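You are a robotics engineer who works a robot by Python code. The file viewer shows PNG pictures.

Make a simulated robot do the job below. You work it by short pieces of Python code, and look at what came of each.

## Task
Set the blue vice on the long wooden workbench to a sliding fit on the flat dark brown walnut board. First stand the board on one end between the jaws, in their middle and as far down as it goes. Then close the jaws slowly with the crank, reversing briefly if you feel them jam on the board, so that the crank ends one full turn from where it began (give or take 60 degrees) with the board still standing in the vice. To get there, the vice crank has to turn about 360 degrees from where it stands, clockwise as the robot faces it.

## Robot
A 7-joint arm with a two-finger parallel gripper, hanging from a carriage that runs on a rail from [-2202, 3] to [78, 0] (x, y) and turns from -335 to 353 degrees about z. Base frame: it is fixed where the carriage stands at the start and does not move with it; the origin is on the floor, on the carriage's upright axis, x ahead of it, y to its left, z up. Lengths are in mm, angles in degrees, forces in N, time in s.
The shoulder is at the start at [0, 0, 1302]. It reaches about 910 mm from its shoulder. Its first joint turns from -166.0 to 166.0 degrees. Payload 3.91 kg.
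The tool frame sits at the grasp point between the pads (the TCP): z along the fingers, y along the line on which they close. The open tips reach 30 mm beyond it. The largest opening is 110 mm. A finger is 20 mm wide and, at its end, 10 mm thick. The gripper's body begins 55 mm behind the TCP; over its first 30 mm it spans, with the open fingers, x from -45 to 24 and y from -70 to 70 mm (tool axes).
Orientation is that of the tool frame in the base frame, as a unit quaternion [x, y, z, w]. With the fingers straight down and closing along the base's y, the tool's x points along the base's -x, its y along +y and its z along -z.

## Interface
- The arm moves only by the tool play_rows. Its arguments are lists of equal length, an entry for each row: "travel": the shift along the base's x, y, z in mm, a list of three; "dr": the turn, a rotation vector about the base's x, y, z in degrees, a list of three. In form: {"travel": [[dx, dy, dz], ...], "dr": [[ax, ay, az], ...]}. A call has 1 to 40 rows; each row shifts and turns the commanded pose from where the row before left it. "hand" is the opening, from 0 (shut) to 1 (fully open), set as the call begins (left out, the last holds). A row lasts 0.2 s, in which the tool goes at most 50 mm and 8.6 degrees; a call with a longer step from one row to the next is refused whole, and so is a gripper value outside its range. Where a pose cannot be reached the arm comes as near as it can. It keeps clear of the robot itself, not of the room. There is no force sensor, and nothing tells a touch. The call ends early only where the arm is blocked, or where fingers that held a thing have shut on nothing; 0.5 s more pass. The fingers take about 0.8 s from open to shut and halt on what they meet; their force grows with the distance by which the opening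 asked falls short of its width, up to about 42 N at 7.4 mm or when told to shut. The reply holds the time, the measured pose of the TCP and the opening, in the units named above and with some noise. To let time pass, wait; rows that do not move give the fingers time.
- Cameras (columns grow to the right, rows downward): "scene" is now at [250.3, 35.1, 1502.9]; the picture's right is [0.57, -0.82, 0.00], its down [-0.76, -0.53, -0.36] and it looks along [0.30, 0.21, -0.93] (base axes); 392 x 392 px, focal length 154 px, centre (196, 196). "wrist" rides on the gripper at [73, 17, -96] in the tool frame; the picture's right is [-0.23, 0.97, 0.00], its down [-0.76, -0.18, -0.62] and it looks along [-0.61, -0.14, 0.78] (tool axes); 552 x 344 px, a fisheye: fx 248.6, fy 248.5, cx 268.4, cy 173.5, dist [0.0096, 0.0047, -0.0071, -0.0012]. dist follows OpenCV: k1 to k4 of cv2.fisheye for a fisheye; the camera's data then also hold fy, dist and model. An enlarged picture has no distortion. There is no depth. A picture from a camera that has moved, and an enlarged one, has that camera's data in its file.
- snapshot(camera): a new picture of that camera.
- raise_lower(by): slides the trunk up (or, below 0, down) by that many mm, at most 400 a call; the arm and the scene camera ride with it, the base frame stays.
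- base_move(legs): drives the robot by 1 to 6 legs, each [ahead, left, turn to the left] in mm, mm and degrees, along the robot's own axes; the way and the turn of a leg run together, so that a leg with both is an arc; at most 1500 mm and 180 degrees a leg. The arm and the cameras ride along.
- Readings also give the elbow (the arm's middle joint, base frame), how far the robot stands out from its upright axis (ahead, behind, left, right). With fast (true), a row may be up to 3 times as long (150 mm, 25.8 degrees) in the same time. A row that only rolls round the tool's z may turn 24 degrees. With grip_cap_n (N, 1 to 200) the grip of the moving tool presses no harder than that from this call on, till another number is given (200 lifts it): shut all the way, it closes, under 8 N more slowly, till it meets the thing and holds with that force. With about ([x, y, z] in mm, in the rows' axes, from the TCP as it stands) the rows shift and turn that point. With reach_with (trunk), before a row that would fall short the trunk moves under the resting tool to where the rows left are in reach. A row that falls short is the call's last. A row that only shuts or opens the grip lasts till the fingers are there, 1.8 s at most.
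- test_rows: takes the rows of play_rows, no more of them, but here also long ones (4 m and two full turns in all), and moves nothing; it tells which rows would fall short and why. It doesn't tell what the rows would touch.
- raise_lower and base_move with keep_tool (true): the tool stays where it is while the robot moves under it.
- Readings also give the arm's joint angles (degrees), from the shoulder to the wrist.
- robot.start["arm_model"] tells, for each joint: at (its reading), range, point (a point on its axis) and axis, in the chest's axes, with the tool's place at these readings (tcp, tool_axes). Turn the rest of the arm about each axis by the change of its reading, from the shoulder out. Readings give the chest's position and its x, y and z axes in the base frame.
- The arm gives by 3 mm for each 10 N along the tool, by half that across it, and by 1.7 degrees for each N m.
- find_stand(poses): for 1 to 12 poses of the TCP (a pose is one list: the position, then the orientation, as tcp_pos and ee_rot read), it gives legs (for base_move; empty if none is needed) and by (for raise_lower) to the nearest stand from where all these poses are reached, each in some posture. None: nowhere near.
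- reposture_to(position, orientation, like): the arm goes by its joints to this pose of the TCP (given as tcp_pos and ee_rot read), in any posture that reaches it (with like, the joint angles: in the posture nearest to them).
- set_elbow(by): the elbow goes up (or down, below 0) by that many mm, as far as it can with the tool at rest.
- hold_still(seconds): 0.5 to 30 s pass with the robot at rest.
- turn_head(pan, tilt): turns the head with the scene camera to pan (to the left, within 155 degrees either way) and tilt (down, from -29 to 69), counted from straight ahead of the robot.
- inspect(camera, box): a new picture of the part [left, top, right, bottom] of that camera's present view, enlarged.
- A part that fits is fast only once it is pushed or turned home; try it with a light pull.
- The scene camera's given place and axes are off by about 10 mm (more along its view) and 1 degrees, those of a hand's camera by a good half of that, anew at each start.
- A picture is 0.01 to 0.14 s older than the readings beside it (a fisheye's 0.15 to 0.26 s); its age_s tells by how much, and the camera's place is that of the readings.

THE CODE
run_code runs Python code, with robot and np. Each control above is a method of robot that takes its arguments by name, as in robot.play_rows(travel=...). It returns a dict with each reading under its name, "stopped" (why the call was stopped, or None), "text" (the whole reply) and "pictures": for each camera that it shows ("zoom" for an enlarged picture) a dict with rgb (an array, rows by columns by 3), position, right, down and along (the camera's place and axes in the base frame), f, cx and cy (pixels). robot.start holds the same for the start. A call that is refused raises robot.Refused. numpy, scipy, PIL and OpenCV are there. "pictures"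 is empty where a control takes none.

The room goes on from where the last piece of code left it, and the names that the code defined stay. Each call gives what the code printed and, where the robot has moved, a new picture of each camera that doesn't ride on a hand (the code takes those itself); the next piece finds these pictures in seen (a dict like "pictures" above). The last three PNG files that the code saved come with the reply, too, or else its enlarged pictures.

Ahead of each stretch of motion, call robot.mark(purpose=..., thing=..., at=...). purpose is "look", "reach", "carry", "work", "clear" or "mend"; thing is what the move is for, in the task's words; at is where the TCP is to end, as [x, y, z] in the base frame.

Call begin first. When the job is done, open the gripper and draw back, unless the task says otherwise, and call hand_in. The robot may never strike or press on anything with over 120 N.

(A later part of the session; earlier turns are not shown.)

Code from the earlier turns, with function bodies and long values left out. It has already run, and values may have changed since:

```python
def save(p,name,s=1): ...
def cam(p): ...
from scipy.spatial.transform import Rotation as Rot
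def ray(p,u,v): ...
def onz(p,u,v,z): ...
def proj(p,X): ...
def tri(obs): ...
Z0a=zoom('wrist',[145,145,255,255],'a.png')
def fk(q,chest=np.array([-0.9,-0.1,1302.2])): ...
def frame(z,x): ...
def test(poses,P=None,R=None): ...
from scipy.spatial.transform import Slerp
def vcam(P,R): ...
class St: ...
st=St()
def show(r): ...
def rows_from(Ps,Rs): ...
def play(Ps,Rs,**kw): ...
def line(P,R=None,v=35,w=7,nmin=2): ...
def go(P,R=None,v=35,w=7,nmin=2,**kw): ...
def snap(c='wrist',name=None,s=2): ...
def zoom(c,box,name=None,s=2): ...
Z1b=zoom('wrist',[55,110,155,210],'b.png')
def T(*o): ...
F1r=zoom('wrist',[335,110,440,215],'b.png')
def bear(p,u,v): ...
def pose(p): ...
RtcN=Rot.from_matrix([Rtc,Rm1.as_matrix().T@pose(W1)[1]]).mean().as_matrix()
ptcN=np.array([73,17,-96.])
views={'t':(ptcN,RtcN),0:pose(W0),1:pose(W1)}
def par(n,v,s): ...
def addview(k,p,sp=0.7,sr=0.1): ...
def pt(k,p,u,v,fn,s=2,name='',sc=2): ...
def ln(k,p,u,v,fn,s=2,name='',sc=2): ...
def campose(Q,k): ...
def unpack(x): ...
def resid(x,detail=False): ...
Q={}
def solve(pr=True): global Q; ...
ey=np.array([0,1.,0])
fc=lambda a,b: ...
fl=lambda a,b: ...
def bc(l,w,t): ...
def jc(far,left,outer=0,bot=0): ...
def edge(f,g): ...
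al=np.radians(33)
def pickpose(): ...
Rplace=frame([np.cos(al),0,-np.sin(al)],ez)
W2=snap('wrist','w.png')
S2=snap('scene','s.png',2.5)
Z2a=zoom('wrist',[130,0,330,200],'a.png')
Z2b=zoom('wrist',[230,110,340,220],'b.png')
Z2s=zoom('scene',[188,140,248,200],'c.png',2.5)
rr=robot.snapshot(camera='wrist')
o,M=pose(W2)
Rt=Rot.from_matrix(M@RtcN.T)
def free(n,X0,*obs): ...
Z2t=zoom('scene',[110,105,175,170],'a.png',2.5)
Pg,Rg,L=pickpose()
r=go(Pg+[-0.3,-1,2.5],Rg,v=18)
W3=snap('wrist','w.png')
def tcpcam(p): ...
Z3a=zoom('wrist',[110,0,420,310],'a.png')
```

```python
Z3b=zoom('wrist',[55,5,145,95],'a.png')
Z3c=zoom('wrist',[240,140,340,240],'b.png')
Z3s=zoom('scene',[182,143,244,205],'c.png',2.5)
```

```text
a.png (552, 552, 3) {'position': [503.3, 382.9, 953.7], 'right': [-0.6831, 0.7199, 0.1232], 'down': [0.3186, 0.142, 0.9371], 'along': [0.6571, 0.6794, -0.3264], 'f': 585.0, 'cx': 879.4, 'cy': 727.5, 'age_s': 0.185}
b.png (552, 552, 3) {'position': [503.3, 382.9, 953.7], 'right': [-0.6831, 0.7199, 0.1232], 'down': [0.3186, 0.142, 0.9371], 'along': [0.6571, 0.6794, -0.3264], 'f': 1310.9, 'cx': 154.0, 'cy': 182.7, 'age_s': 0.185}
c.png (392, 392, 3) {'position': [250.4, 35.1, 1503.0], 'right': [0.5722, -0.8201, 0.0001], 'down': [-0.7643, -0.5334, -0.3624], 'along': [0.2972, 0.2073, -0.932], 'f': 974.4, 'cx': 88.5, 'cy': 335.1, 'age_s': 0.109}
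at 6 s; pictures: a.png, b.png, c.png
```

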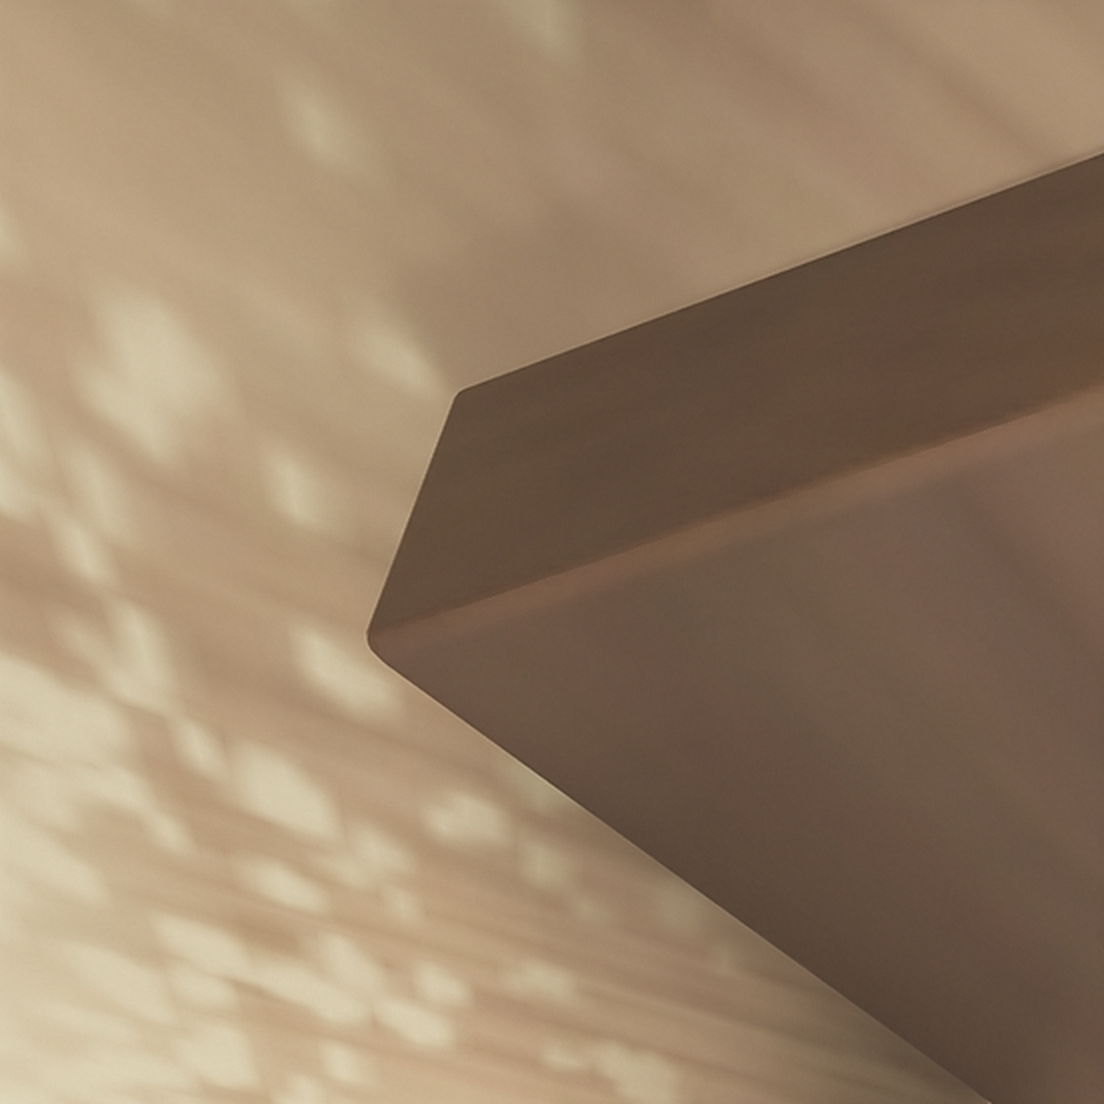

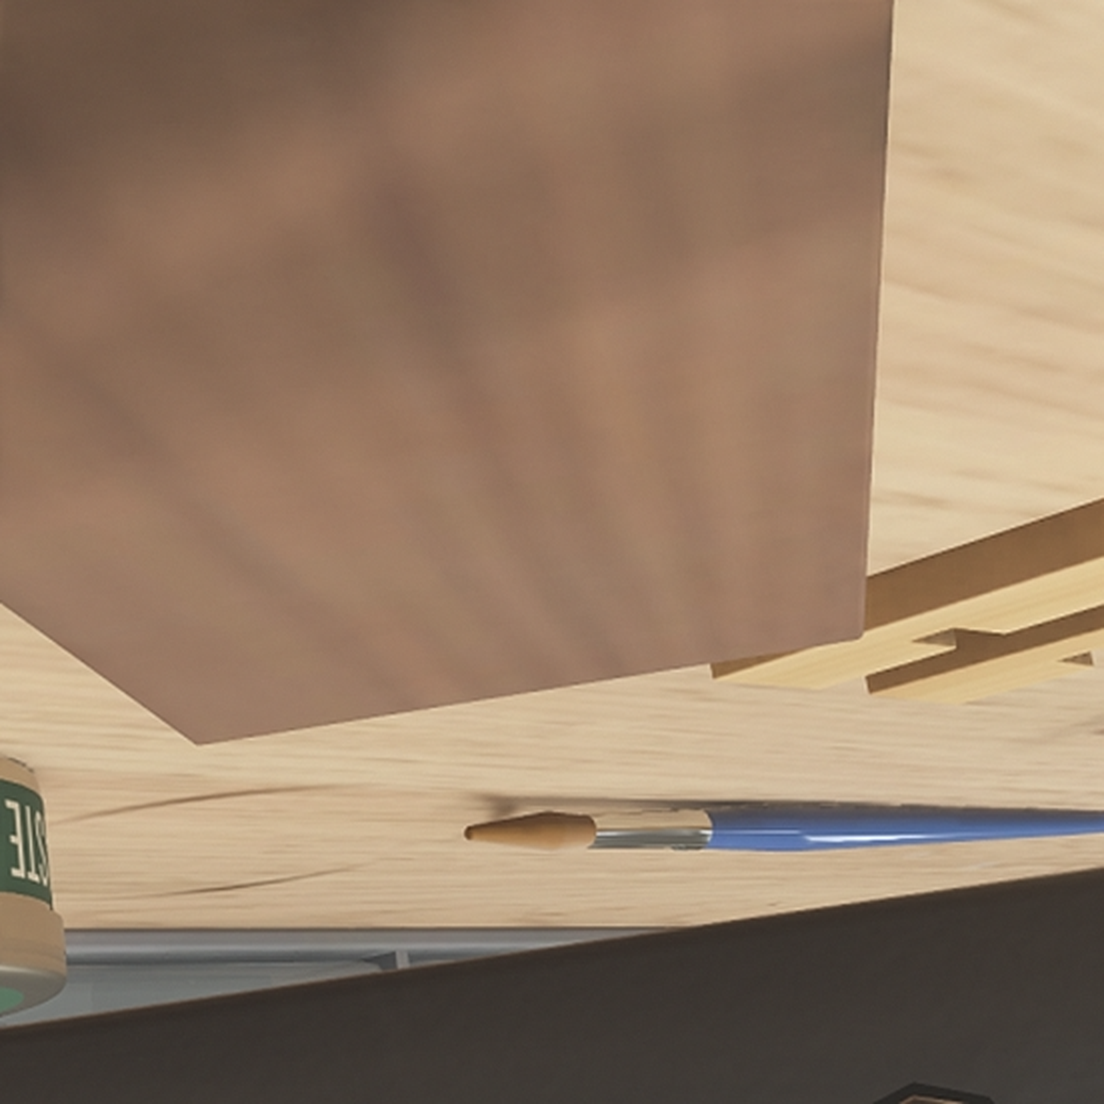

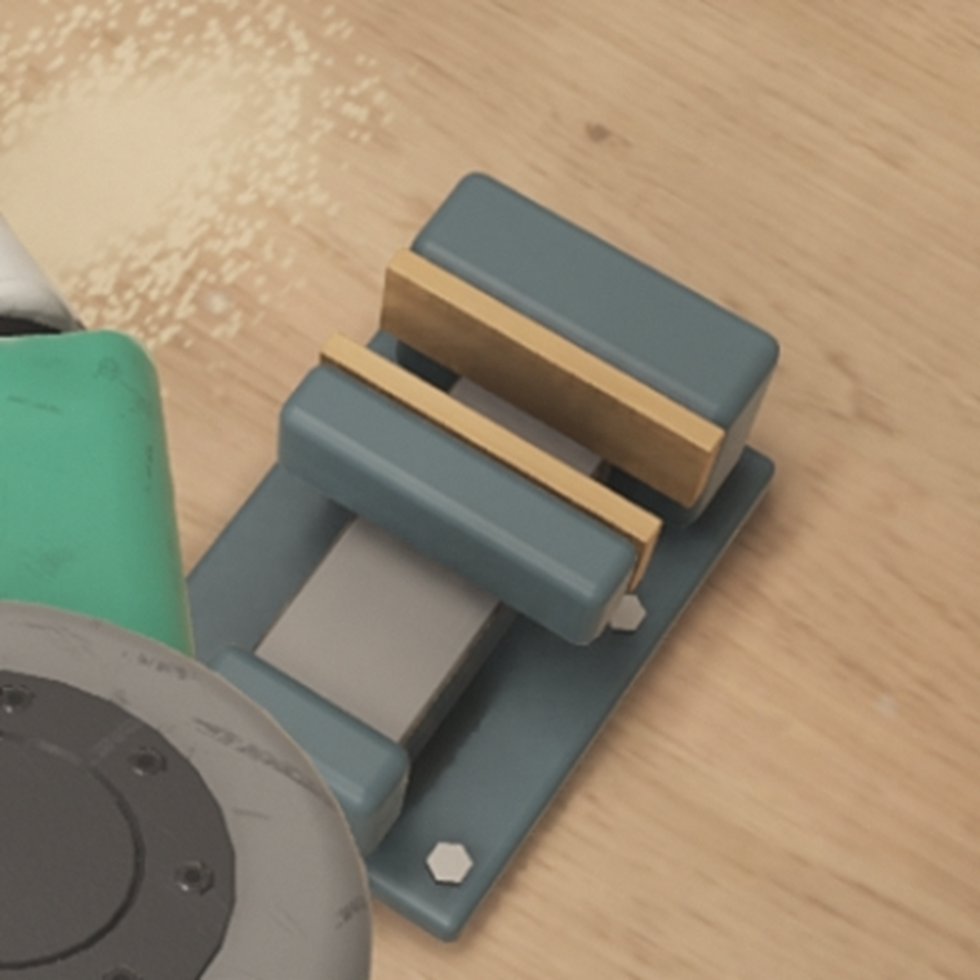

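```python
addview(3,W3,1.0,0.12)
pt(3,Z3b,457,392,bc(-1,-1,0),6,'b');pt(3,Z3b,362,645,bc(-1,-1,1),6,'b')
pt(3,Z3c,198,745,bc(1,-1,1),2,'b');pt(3,Z3c,864,637,bc(1,1,1),2,'b')
ln(3,Z3b,1104,153,edge(bc(-1,-1,0),bc(-1,1,0)),6,'e');ln(3,Z3a,734,0,edge(bc(-1,1,1),bc(1,1,1)),2,'e');ln(3,Z3c,893,0,edge(bc(-1,1,1),bc(1,1,1)),3,'e')
pt(3,Z3c,713,679,lambda Q:Q['strip'],2,'strip')
def vp(Q,l,w,z):
    x,y,_,a=Q['jaw'][:4];a=np.radians(a);return np.array([x+l*np.cos(a)-w*np.sin(a),y+l*np.sin(a)+w*np.cos(a),z])
def vax(Q): a=np.radians(Q['jaw'][3]);return np.array([np.cos(a),np.sin(a),0])
for u,v,c in [(387,266,(1,1)),(403,247,(1,1,1)),(711,452,(1,-1)),(725,430,(1,-1,1)),(662,523,(-1,-1)),(647,544,(-1,-1,1)),(335,333,(-1,1)),(319,353,(-1,1,1))]: pt('s0',Z3s,u,v,jc(*c),2,f'j{c}',2.5)
par('slide',[25,926],30);par('bolt',[-110,-10,45,893],50)
for k,p_,sc,lst in [('s0',Z3s,2.5,[(358,515,1),(254,650,1),(460,378,1),(501,603,-1),(398,740,-1),(604,463,-1)]),(1,Z1b,2,[(590,212,1),(688,425,1),(301,192,-1),(426,406,-1)])]:
    for u,v,sg in lst: ln(k,p_,u,v,lambda Q,sg=sg:(vp(Q,0,sg*Q['slide'][0],Q['slide'][1]),vax(Q)),3,'slide',sc)
bo=lambda i,sg:(lambda Q:vp(Q,Q['bolt'][i],sg*Q['bolt'][2],Q['bolt'][3]))
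pt(0,Z0a,718,356,bo(0,1),2,'bolt');pt(1,Z1b,773,98,bo(0,1),2,'bolt');pt(0,Z0a,836,598,bo(1,1),2,'bolt');pt(1,Z1b,897,458,bo(1,1),2,'bolt')
pt('s0',Z3s,449,863,bo(0,-1),2,'bolt',2.5);pt('s0',Z3s,624,613,bo(1,-1),2,'bolt',2.5)
pt('s0',Z2t,705,876,bc(-1,1,0),2,'b',2.5);pt('s0',Z2t,696,846,bc(-1,1,1),3,'b',2.5)
free('st2',[550,700,885],(1,F1r,722,419),('s0',Z2t,61,334,2.5))
free('st3',[550,700,885],(1,F1r,557,400),('s0',Z2t,155,392,2.5))
solve()
def tcpfit(k):
    o,M=views[k];o=o+Q[f'vt{k}'];M=Rot.from_rotvec(Q[f'vr{k}'],degrees=True).as_matrix()@M;Rt=Rot.from_matrix(M@RtcN.T);return o-Rt.apply(ptcN),Rt
P_,R_=tcpfit(3)
print('board corners in tool',[R_.inv().apply(bc(*c)(Q)-P_) for c in [(-1,-1,1),(-1,1,1),(1,-1,1),(1,1,1)]],'tip above bench',(P_+R_.apply([10,0,30]))[2]-Q['zb'])
```

```text
dt [ 2.96 -3.48 -9.91] +- [0.39 0.54 1.22]
dr [ 0.01  0.31 -0.18] +- [0.1  0.14 0.06]
vt0 [0.23 0.35 0.41] +- [0.65 0.66 0.68]
vr0 [ 0.01 -0.12  0.02] +- [0.09 0.09 0.07]
vt1 [-0.24 -0.43 -0.63] +- [0.57 0.6  0.61]
vr1 [-0.04  0.07 -0.04] +- [0.08 0.09 0.07]
hw [9.63] +- [0.18]
zt [30.05] +- [0.68]
hy [55.26] +- [0.42]
scr [ 23.99 -63.9   44.91  24.63] +- [0.75 1.01 0.72 0.44]
sh [ 9.89 68.98  0.85] +- [1.25 1.26 1.91]
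be [ 21.25 -53.44] +- [15.59 12.57]
zb [879.1] +- [1.28]
board [602.34 492.53  54.8  260.71  74.66  17.05] +- [1.21 1.1  0.14 1.18 0.37 0.4 ]
jaw [586.42 152.08 953.94  -0.1   99.25  24.91   7.41  28.94] +- [1.99 1.4  1.77 0.18 0.61 0.35 0.24 0.46]
vt2 [ 0.5  -0.38  0.45] +- [0.75 0.83 0.7 ]
vr2 [-0.02  0.01  0.02] +- [0.1  0.11 0.08]
strip [700.56 666.38 884.71] +- [1.81 2.17 1.36]
sdt [11.46 -0.13  5.5 ] +- [4.08 4.58 3.94]
sdr [0.45 0.6  0.26] +- [0.41 0.31 0.2 ]
vts0 [ 0.02 -0.02 -0.01] +- [0.5 0.5 0.5]
vrs0 [-0. -0. -0.] +- [0.03 0.03 0.03]
vt3 [-0.54  0.63 -0.05] +- [0.73 0.76 0.74]
vr3 [-0.    0.04  0.02] +- [0.09 0.11 0.08]
slide [ 22.91 923.27] +- [0.32 1.98]
bolt [-99.73 -10.11  47.77 897.41] +- [1.17 1.17 0.67 2.11]
st2 [535.74 721.82 889.27] +- [4.21 6.93 5.99]
st3 [536.96 680.67 886.15] +- [3.82 5.63 5.42]
cost 21.277280718965873 []
board corners in tool [array([ 90.51, -38.81, -38.86]), array([ 90.76,  35.85, -39.01]), array([-128.39,  -37.81,  102.73]), array([-128.15,   36.84,  102.58])] tip above bench [2.96]
at 6 s; pictures: none, as the robot has not moved
```

```python
Pc=st.P+st.R.apply([0,-1,0])+[0,0,-1]
r=play([Pc]*5,[st.R]*5,hand=0)
r4=r;W4=snap('wrist','w.png')
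Z4c=zoom('wrist',[240,140,340,240],'b.png')
```

```text
{'stopped': None, 'time_s': 6.9, 'tcp_pos': [583.3, 462.6, 912.8], 'ee_rot': [-0.443, 0.85, 0.131, 0.252], 'grip_width': 74.5, 'joint angles': [-11.9, 69.0, -88.5, 45.4, 70.6, -43.6, 5.7], 'elbow': [316.1, 107.6, 1174.8], 'chest position': [1.0, 1.0, 1303.0]}
cmd [582.04 462.2  912.92] err [ 1.26  0.4  -0.12] [-0.01 -0.03  0.18]
b.png (552, 552, 3) {'position': [505.2, 381.7, 953.7], 'right': [-0.6873, 0.7157, 0.1241], 'down': [0.3178, 0.1427, 0.9373], 'along': [0.6532, 0.6837, -0.3254], 'f': 1310.9, 'cx': 154.0, 'cy': 182.7, 'age_s': 0.183}
at 7 s; pictures: scene, w.png, b.png
```

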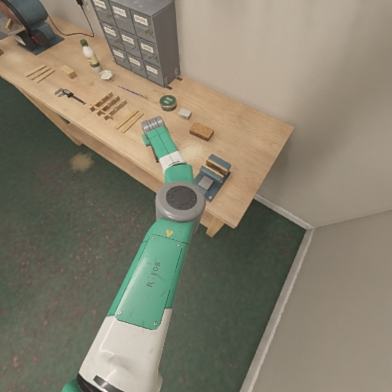

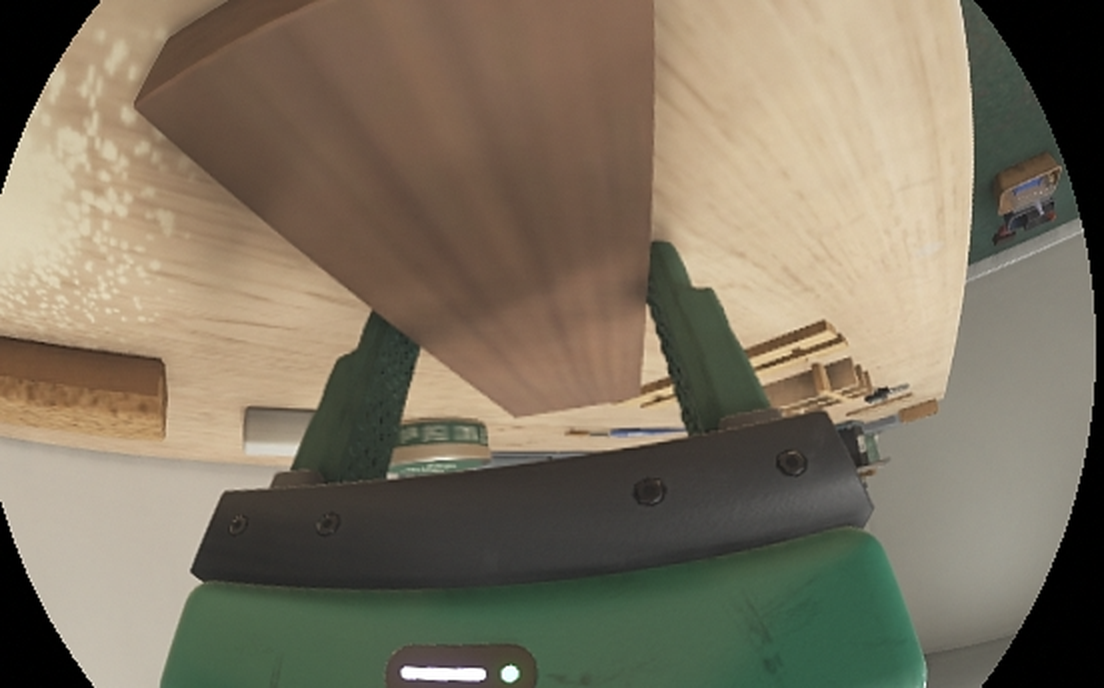

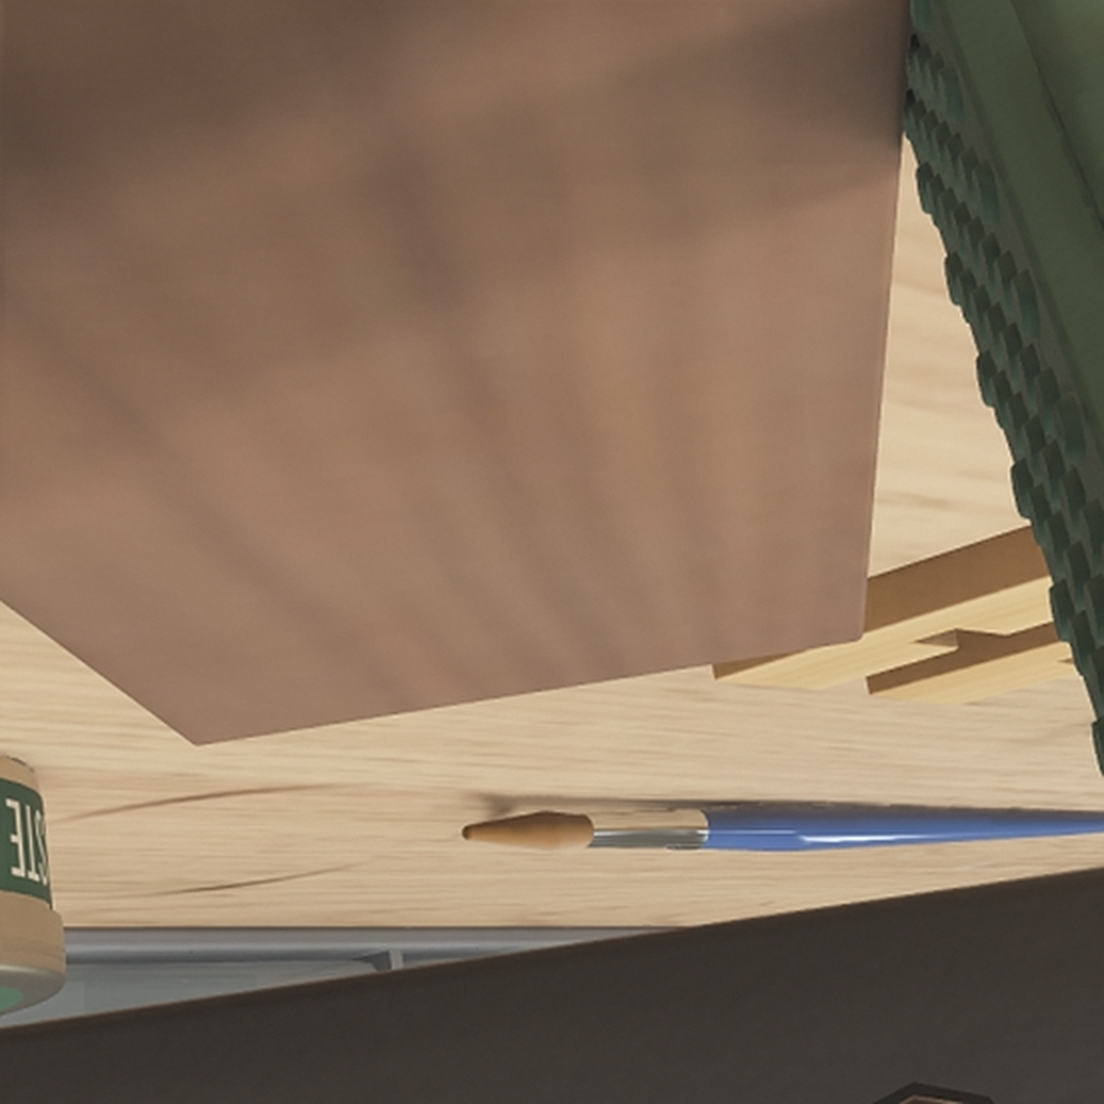

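```python
nT=np.array([np.sin(al),0,np.cos(al)]);LT=np.array([-np.cos(al),0,np.sin(al)])
endT=np.array([-128.3,0,102.6])+8.5*nT
cornT=np.array([endT-LT*l+nT*t+ey*w for l in (0,260.7) for t in(-8.5,8.5) for w in(-37.3,37.3)])
Pseat=vp(Q,0,0,Q['slide'][1])-Rplace.apply(endT);Phov=Pseat+[0,0,31+32];print(Pseat)
def bez(c,t): return (1-t)**3*c[0]+3*(1-t)**2*t*c[1]+3*(1-t)*t**2*c[2]+t**3*c[3]
def ss(t,k=1.0): t=np.clip(t,0,1);return (1-k)*t+k*(3*t**2-2*t**3)
n=32;c=[st.P,st.P+[0,0,230],Phov+[0,90,60],Phov];sl=Slerp([0,1],Rot.concatenate([st.R,Rplace]))
ts=np.arange(1,n+1)/n
Ps=[bez(c,ss(t,0.8)) for t in ts];Rs=[sl(ss((t-0.12)/0.83,0.7)) for t in ts]
for p,R in list(zip(Ps,Rs))[::2]:
    C=p+R.apply(cornT);print(p.round(),C[np.argmin(C[:,2])].round(),C[:,0].max().round(),(p+R.apply([82,22,-102])).round(),(p+R.apply([0,0,-205])).round())
tr,dr,_,_=rows_from(Ps,Rs);print(np.linalg.norm(tr,axis=1).max(),np.linalg.norm(dr,axis=1).max());print(robot.test_rows(travel=tr,dr=dr)['text'])
```

```text
[ 561.75  152.08 1086.75]
[582. 462. 919.] [707. 574. 886.] 707.0 [492. 373. 960.] [ 518.  371. 1091.]
[582. 461. 939.] [707. 573. 906.] 707.0 [492. 372. 980.] [ 518.  370. 1111.]
[582. 458. 967.] [641. 614. 931.] 704.0 [ 494.  367. 1009.] [ 517.  370. 1141.]
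[ 581.  450. 1001.] [630. 607. 955.] 695.0 [ 499.  356. 1047.] [ 516.  370. 1178.]
[ 580.  436. 1037.] [616. 592. 976.] 683.0 [ 505.  340. 1088.] [ 513.  368. 1218.]
[ 578.  416. 1072.] [599. 566. 993.] 668.0 [ 512.  317. 1131.] [ 507.  363. 1256.]
[ 576.  390. 1103.] [ 582.  529. 1004.] 651.0 [ 519.  291. 1172.] [ 497.  353. 1289.]
[ 573.  358. 1129.] [ 567.  480. 1009.] 633.0 [ 526.  264. 1210.] [ 484.  337. 1312.]
[ 571.  323. 1149.] [ 558.  422. 1010.] 623.0 [ 531.  236. 1241.] [ 468.  317. 1326.]
[ 568.  288. 1162.] [ 554.  359. 1008.] 626.0 [ 534.  210. 1265.] [ 450.  291. 1330.]
[ 566.  254. 1169.] [ 555.  297. 1004.] 625.0 [ 534.  188. 1280.] [ 433.  263. 1325.]
[ 564.  223. 1170.] [ 562.  241. 1000.] 620.0 [ 532.  170. 1288.] [ 418.  234. 1314.]
[ 563.  197. 1168.] [572. 193. 997.] 612.0 [ 529.  156. 1289.] [ 406.  207. 1300.]
[ 562.  177. 1162.] [582. 156. 994.] 605.0 [ 526.  145. 1286.] [ 398.  183. 1284.]
[ 562.  163. 1156.] [591. 130. 991.] 598.0 [ 522.  138. 1280.] [ 392.  165. 1271.]
[ 562.  154. 1151.] [578. 192. 988.] 595.0 [ 521.  132. 1276.] [ 390.  154. 1263.]
20.6447842792837 7.209158472000262
every row is in reach
at 7 s; pictures: scene
```

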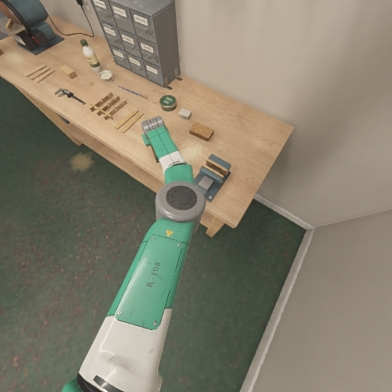

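```python
robot.mark(purpose='carry',thing='walnut board',at=Pseat.tolist())
r=play(Ps,Rs)
r5=r;W5=snap('wrist','w.png');S5=snap('scene','s.png',2.5)
Z5c=zoom('wrist',[240,140,340,240],'b.png')
```

```text
{'stopped': None, 'time_s': 13.7, 'tcp_pos': [563.3, 151.9, 1150.9], 'ee_rot': [0.879, 0.0, 0.477, 0.0], 'grip_width': 74.5, 'joint angles': [32.5, 107.9, -108.6, 118.5, 36.0, -70.2, -73.1], 'elbow': [308.8, -155.5, 1402.5], 'chest position': [0.9, 0.9, 1303.3]}
cmd [ 561.75  152.08 1149.75] err [ 1.55 -0.18  1.15] [ 0.    0.03 -0.  ]
b.png (552, 552, 3) {'position': [522.7, 136.1, 1263.8], 'right': [-0.1241, -0.9734, -0.1925], 'down': [-0.9374, 0.1787, -0.2987], 'along': [0.3252, 0.1433, -0.9347], 'f': 1310.9, 'cx': 154.0, 'cy': 182.7, 'age_s': 0.191}
at 14 s; pictures: scene, w.png, s.png, b.png
```

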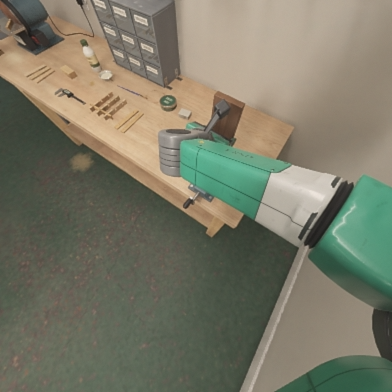

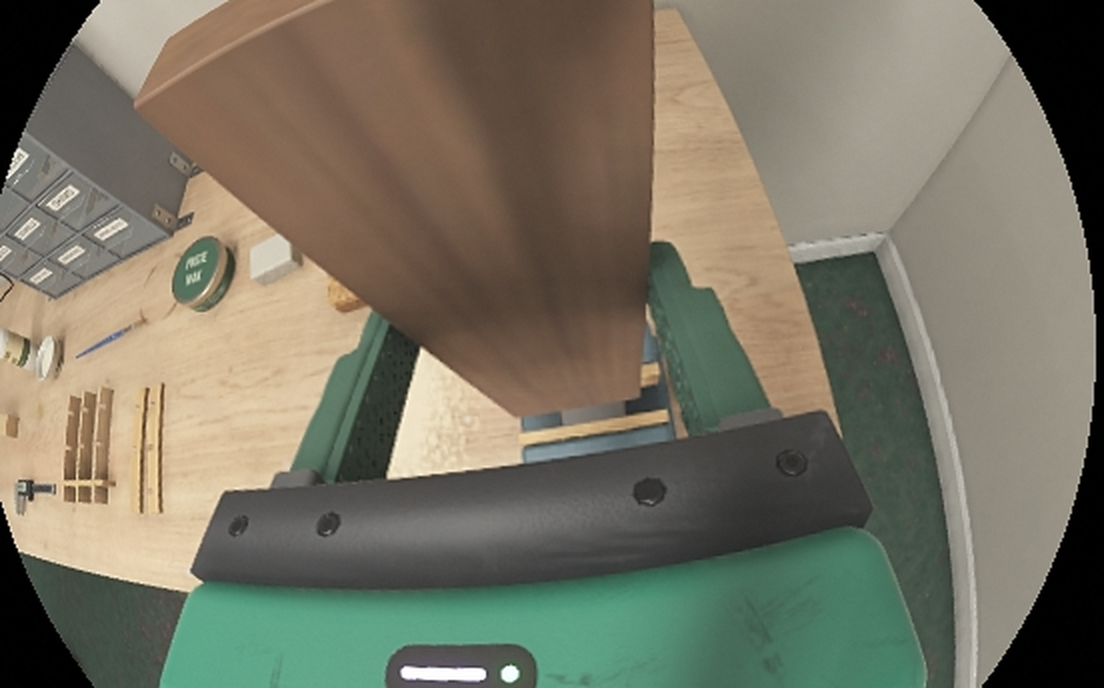

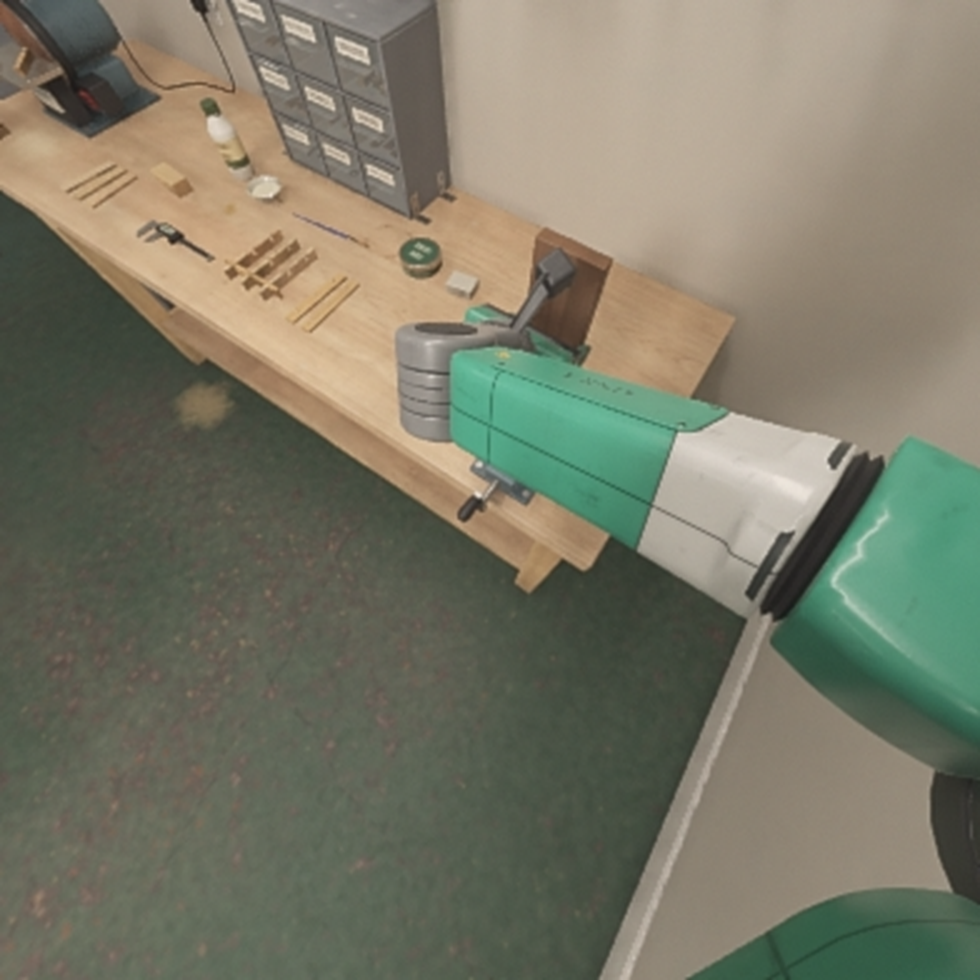

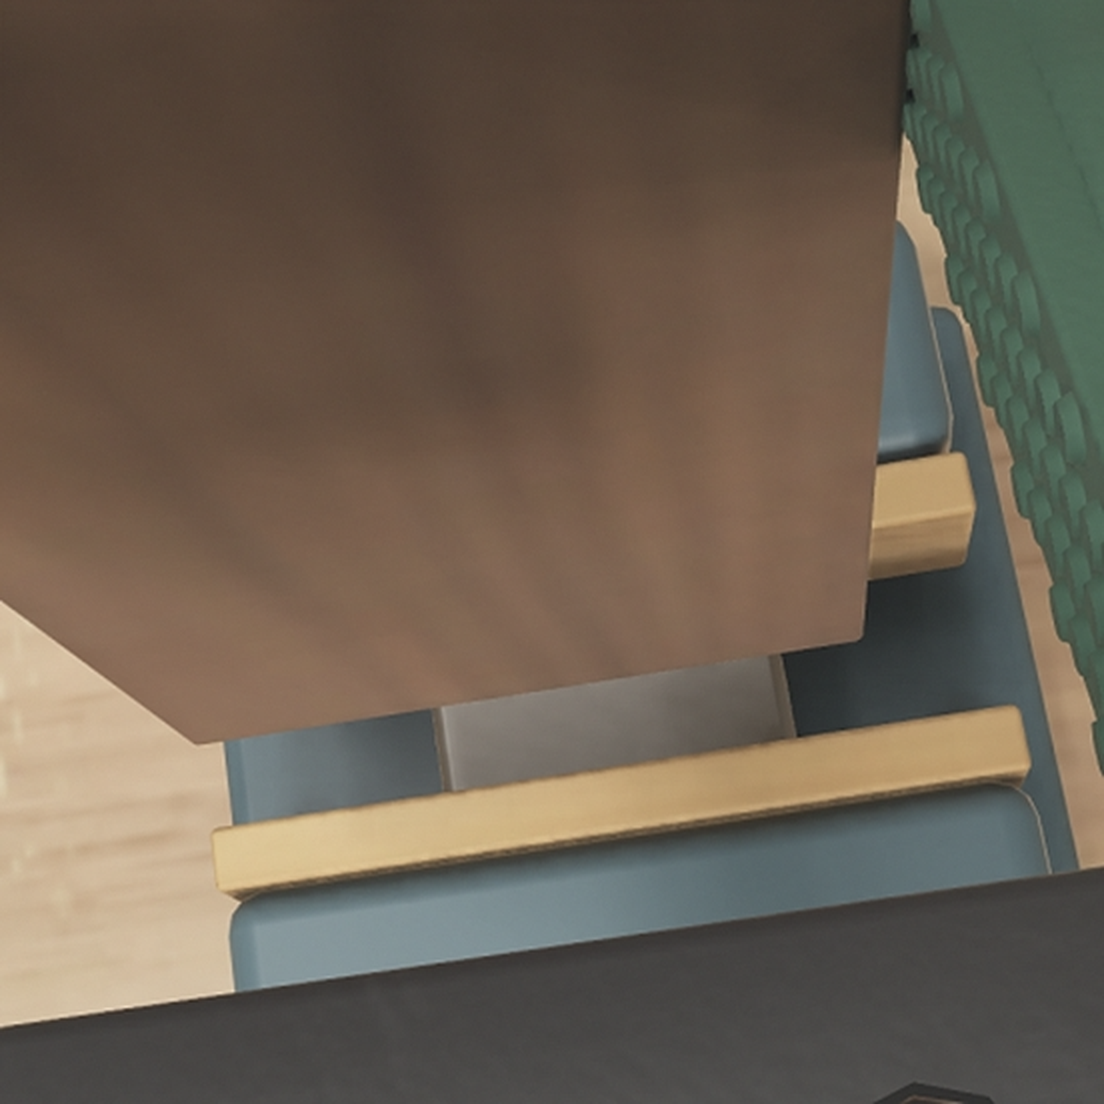

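```python
addview(5,W5,1.0,0.12)
for u,v,c in [(212,828,(-1,1)),(218,896,(-1,1,1)),(1018,705,(-1,-1)),(1032,774,(-1,-1,1)),(977,512,(1,-1)),(964,451,(1,-1,1)),(965,563,(1,-1,0,1))]: pt(5,Z5c,u,v,jc(*c),2.5,f'j{c}')
for u,v,sg in [(433,712,1),(442,790,1),(781,655,-1),(796,736,-1)]: ln(5,Z5c,u,v,lambda Q,sg=sg:(vp(Q,0,sg*Q['slide'][0],Q['slide'][1]),vax(Q)),4,'slide')
solve()
P_,R_=tcpfit(5);print(P_,tcpcam(W5)[0]);print((P_+R_.apply(cornT)))
Z5d=zoom('wrist',[45,175,135,265],'a.png')
Z5s=zoom('scene',[170,165,230,225],'c.png',2.5)
```

```text
dt [  3.13  -3.42 -10.54] +- [0.32 0.53 1.15]
dr [ 0.    0.24 -0.15] +- [0.09 0.11 0.06]
vt0 [0.09 0.3  0.43] +- [0.63 0.65 0.67]
vr0 [ 0.01 -0.1  -0.01] +- [0.08 0.08 0.07]
vt1 [-0.26 -0.66 -0.73] +- [0.56 0.61 0.62]
vr1 [-0.03  0.08 -0.05] +- [0.08 0.09 0.07]
hw [9.67] +- [0.18]
zt [30.04] +- [0.67]
hy [55.48] +- [0.39]
scr [ 23.97 -64.21  45.2   24.79] +- [0.73 0.99 0.66 0.4 ]
sh [10.08 69.13  0.52] +- [1.24 1.24 1.89]
be [ 21.12 -53.61] +- [15.59 12.57]
zb [879.04] +- [1.25]
board [602.28 491.91  54.73 260.92  74.73  17.1 ] +- [1.1  0.91 0.12 1.14 0.36 0.4 ]
jaw [587.4  150.2  952.79  -0.17  99.76  24.67   7.76  29.03] +- [1.3  0.92 1.52 0.14 0.43 0.27 0.19 0.43]
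vt2 [ 0.71 -0.59  0.31] +- [0.73 0.83 0.69]
vr2 [-0.03  0.01  0.03] +- [0.1  0.11 0.08]
strip [700.76 665.74 884.69] +- [1.74 1.96 1.33]
sdt [13.51 -1.46  1.56] +- [3.56 4.34 2.97]
sdr [0.21 0.53 0.36] +- [0.38 0.28 0.17]
vts0 [ 0.02 -0.02 -0.  ] +- [0.5 0.5 0.5]
vrs0 [-0. -0. -0.] +- [0.03 0.03 0.03]
vt3 [-0.32  0.37 -0.26] +- [0.68 0.7  0.73]
vr3 [-0.    0.04  0.02] +- [0.09 0.1  0.08]
slide [ 23.46 922.13] +- [0.23 1.7 ]
bolt [-100.61  -10.62   48.2   896.4 ] +- [1.   1.11 0.59 1.89]
st2 [535.95 721.63 889.17] +- [4.05 6.71 5.83]
st3 [537.11 680.38 886.07] +- [3.69 5.47 5.3 ]
vt5 [-0.1   0.99  0.46] +- [0.87 0.96 0.84]
vr5 [0.07 0.01 0.01] +- [0.12 0.11 0.11]
cost 28.69468824202039 [(1, 'j(-1, -1)', 1.7)]
[ 563.33  154.49 1150.81] [ 563.46  153.35 1150.33]
[[ 579.46  192.36  987.45]
 [ 579.46  117.76  987.19]
 [ 596.46  192.36  987.45]
 [ 596.46  117.76  987.19]
 [ 579.52  191.45 1248.15]
 [ 579.52  116.85 1247.89]
 [ 596.52  191.45 1248.15]
 [ 596.52  116.85 1247.89]]
a.png (552, 552, 3) {'position': [522.7, 136.1, 1263.8], 'right': [-0.1241, -0.9734, -0.1925], 'down': [-0.9374, 0.1787, -0.2987], 'along': [0.3252, 0.1433, -0.9347], 'f': 743.2, 'cx': 992.4, 'cy': 70.0, 'age_s': 0.191}
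c.png (392, 392, 3) {'position': [250.2, 35.1, 1503.2], 'right': [0.5723, -0.8201, 0.0], 'down': [-0.7644, -0.5334, -0.3622], 'along': [0.297, 0.2073, -0.9321], 'f': 1006.9, 'cx': 169.9, 'cy': 202.5, 'age_s': 0.115}
at 14 s; pictures: a.png, c.png
```

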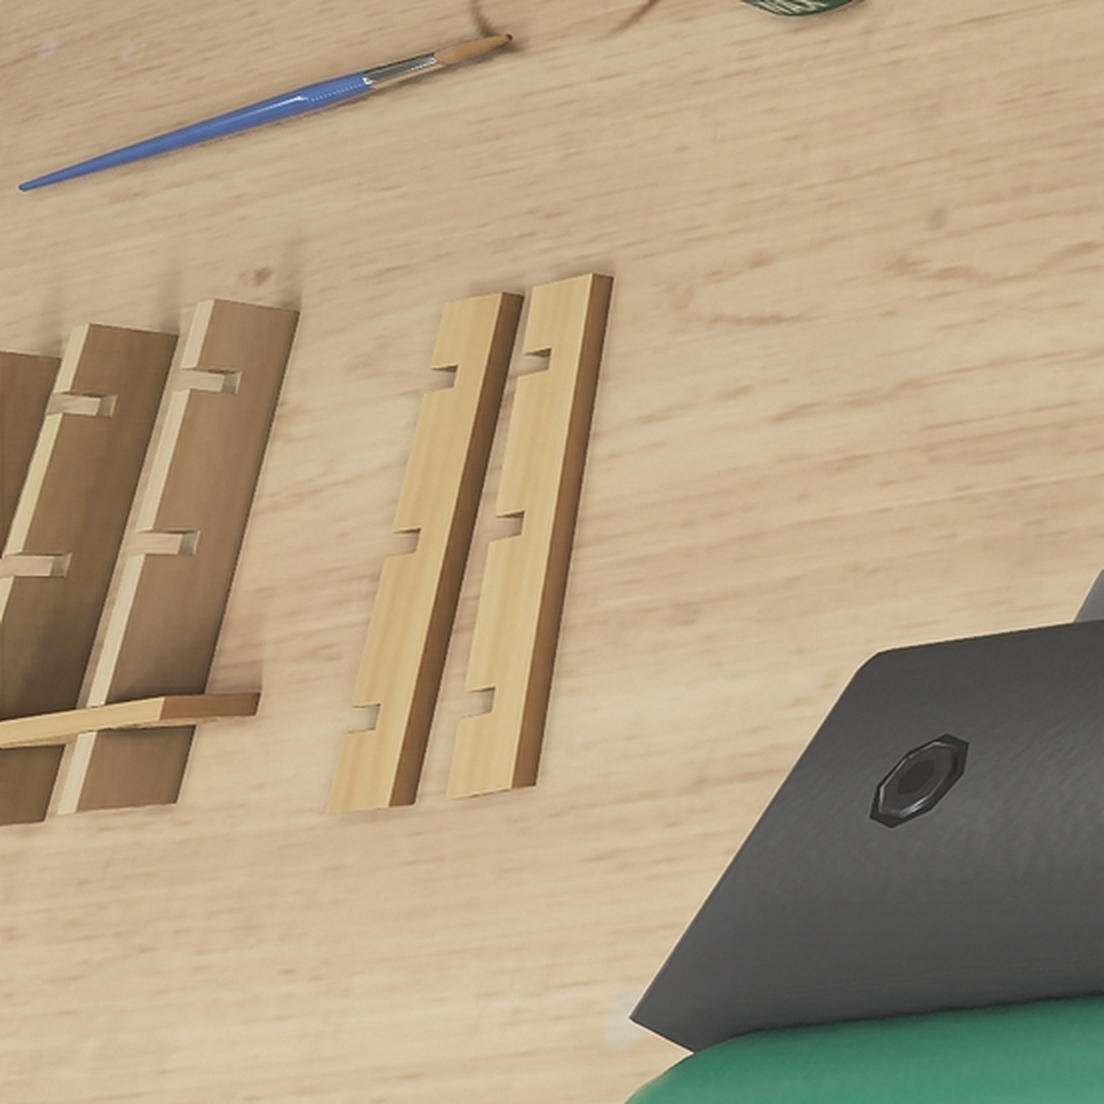

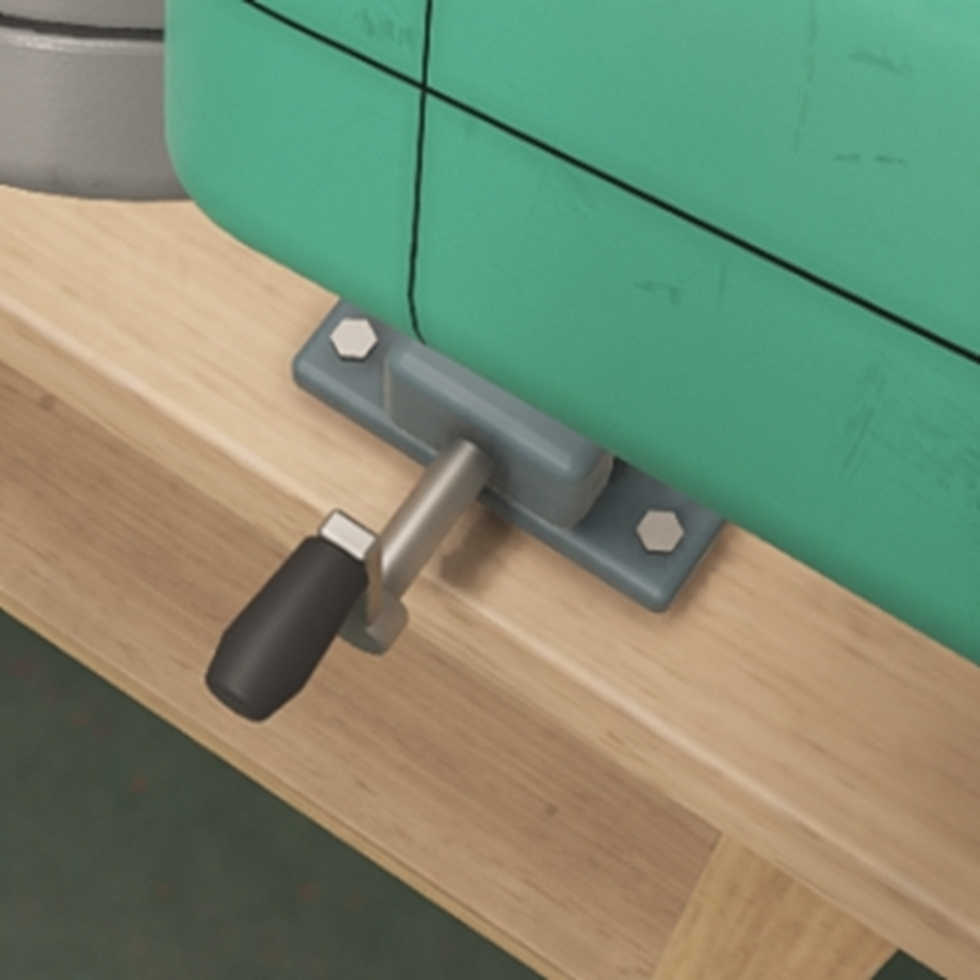

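```python
pt(5,Z5d,593,273,lambda Q:Q['strip'],2,'strip');pt(5,Z5d,327,814,lambda Q:Q['st2'],2.5,'st2');pt(5,Z5d,447,799,lambda Q:Q['st3'],2.5,'st3')
free('brush',[800,750,883],(5,Z5d,513,37),(2,Z2b,495,818),(3,Z3c,466,833))
pt('s0',Z5s,353,339,bo(0,1),2,'bolt',2.5);pt('s0',Z5s,659,531,bo(0,-1),2,'bolt',2.5)
solve()
def cray(k,p,u,v,sc=2):
    o,M=campose(Q,k);return o,M@bear(p,u/sc,v/sc)
def conz(k,p,u,v,z,sc=2):
    o,d=cray(k,p,u,v,sc);return o+d*(z-o[2])/d[2]
P_,R_=tcpfit(5);print(P_,(R_*st.R.inv()).as_rotvec(degrees=True));C=(P_+R_.apply(cornT));print(C)
print(conz(5,Z5c,197,745,C[0,2]),conz(5,Z5c,863,639,C[1,2]))
```

```text
dt [  3.26  -3.26 -10.62] +- [0.28 0.52 1.13]
dr [ 0.04  0.2  -0.15] +- [0.09 0.09 0.06]
vt0 [0.17 0.35 0.42] +- [0.63 0.65 0.67]
vr0 [ 0.01 -0.11  0.01] +- [0.08 0.09 0.07]
vt1 [-0.11 -0.49 -0.86] +- [0.55 0.58 0.62]
vr1 [-0.05  0.09 -0.04] +- [0.07 0.09 0.07]
hw [9.66] +- [0.18]
zt [29.97] +- [0.66]
hy [55.49] +- [0.38]
scr [ 23.78 -64.24  45.31  24.86] +- [0.71 0.99 0.63 0.39]
sh [10.04 69.17  0.45] +- [1.24 1.23 1.87]
be [ 21.04 -53.71] +- [15.58 12.58]
zb [879.28] +- [1.24]
board [601.78 491.53  54.73 260.19  74.58  17.07] +- [1.05 0.87 0.11 1.05 0.35 0.4 ]
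jaw [587.25 150.17 952.84  -0.21  99.8   24.69   7.76  29.06] +- [1.11 0.86 1.33 0.13 0.37 0.27 0.19 0.42]
vt2 [ 0.74 -0.46  0.33] +- [0.72 0.8  0.69]
vr2 [-0.05  0.04  0.05] +- [0.1  0.1  0.08]
strip [699.59 664.34 885.05] +- [1.5  1.75 1.31]
sdt [12.03 -1.48  1.09] +- [2.93 4.14 2.67]
sdr [0.2  0.64 0.42] +- [0.36 0.24 0.15]
vts0 [ 0.02 -0.02  0.  ] +- [0.5 0.5 0.5]
vrs0 [-0. -0. -0.] +- [0.03 0.03 0.03]
vt3 [-0.48  0.26 -0.34] +- [0.64 0.69 0.73]
vr3 [0.03 0.01 0.05] +- [0.09 0.1  0.08]
slide [ 23.47 922.27] +- [0.23 1.52]
bolt [-100.81  -10.83   48.22  896.69] +- [0.68 0.78 0.35 1.53]
st2 [538.35 725.29 885.51] +- [1.64 2.94 2.47]
st3 [538.09 681.51 884.59] +- [1.56 2.5  2.33]
vt5 [-0.44  0.53  0.73] +- [0.8  0.83 0.83]
vr5 [ 0.13  0.   -0.02] +- [0.11 0.11 0.09]
brush [797.12 719.82 885.15] +- [2.33 2.67 1.47]
cost 30.69473966041234 [(1, 'j(-1, -1)', 1.7)]
[ 563.02  154.13 1151.1 ] [ 0.26  0.   -0.03]
[[ 579.21  192.17  987.79]
 [ 579.17  117.57  987.44]
 [ 596.21  192.16  987.79]
 [ 596.17  117.56  987.44]
 [ 579.22  190.97 1248.48]
 [ 579.17  116.37 1248.14]
 [ 596.22  190.96 1248.48]
 [ 596.17  116.36 1248.14]]
[579.13 193.12 987.79] [579.   118.28 987.44]
at 14 s; pictures: none, as the robot has not moved
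```

```python
Ph=st.P.copy();Rp2=Rot.from_rotvec([-0.15,0,-0.2],degrees=True)*Rplace
Pseat=Ph+[2,-4.9,-66]
robot.mark(purpose='carry',thing='walnut board',at=Pseat.tolist())
Ps=[Ph+d for d in [[0,-1.5,-4],[0,-3.5,-11],[0,-4.7,-19],[0,-4.9,-26],[0,-4.9,-32],[0,-4.9,-37],[0,-4.9,-41],[0,-4.9,-44]]]
r=play(Ps,[Rp2]*len(Ps))
r6=r;W6=snap('wrist','w.png')
Z6c=zoom('wrist',[240,140,340,240],'b.png')
```

```text
{'stopped': None, 'time_s': 15.6, 'tcp_pos': [563.6, 147.1, 1105.1], 'ee_rot': [0.879, -0.001, 0.477, 0.0], 'grip_width': 74.5, 'joint angles': [31.9, 103.1, -112.9, 117.6, 29.6, -70.4, -70.9], 'elbow': [314.4, -156.1, 1370.4], 'chest position': [0.9, 1.0, 1303.3]}
cmd [ 561.75  147.18 1105.75] err [ 1.85 -0.08 -0.65] [0.2  0.03 0.1 ]
b.png (552, 552, 3) {'position': [522.5, 130.7, 1218.1], 'right': [-0.1237, -0.9736, -0.1919], 'down': [-0.9376, 0.178, -0.2985], 'along': [0.3248, 0.143, -0.9349], 'f': 1310.9, 'cx': 154.0, 'cy': 182.7, 'age_s': 0.205}
at 16 s; pictures: scene, w.png, b.png
```

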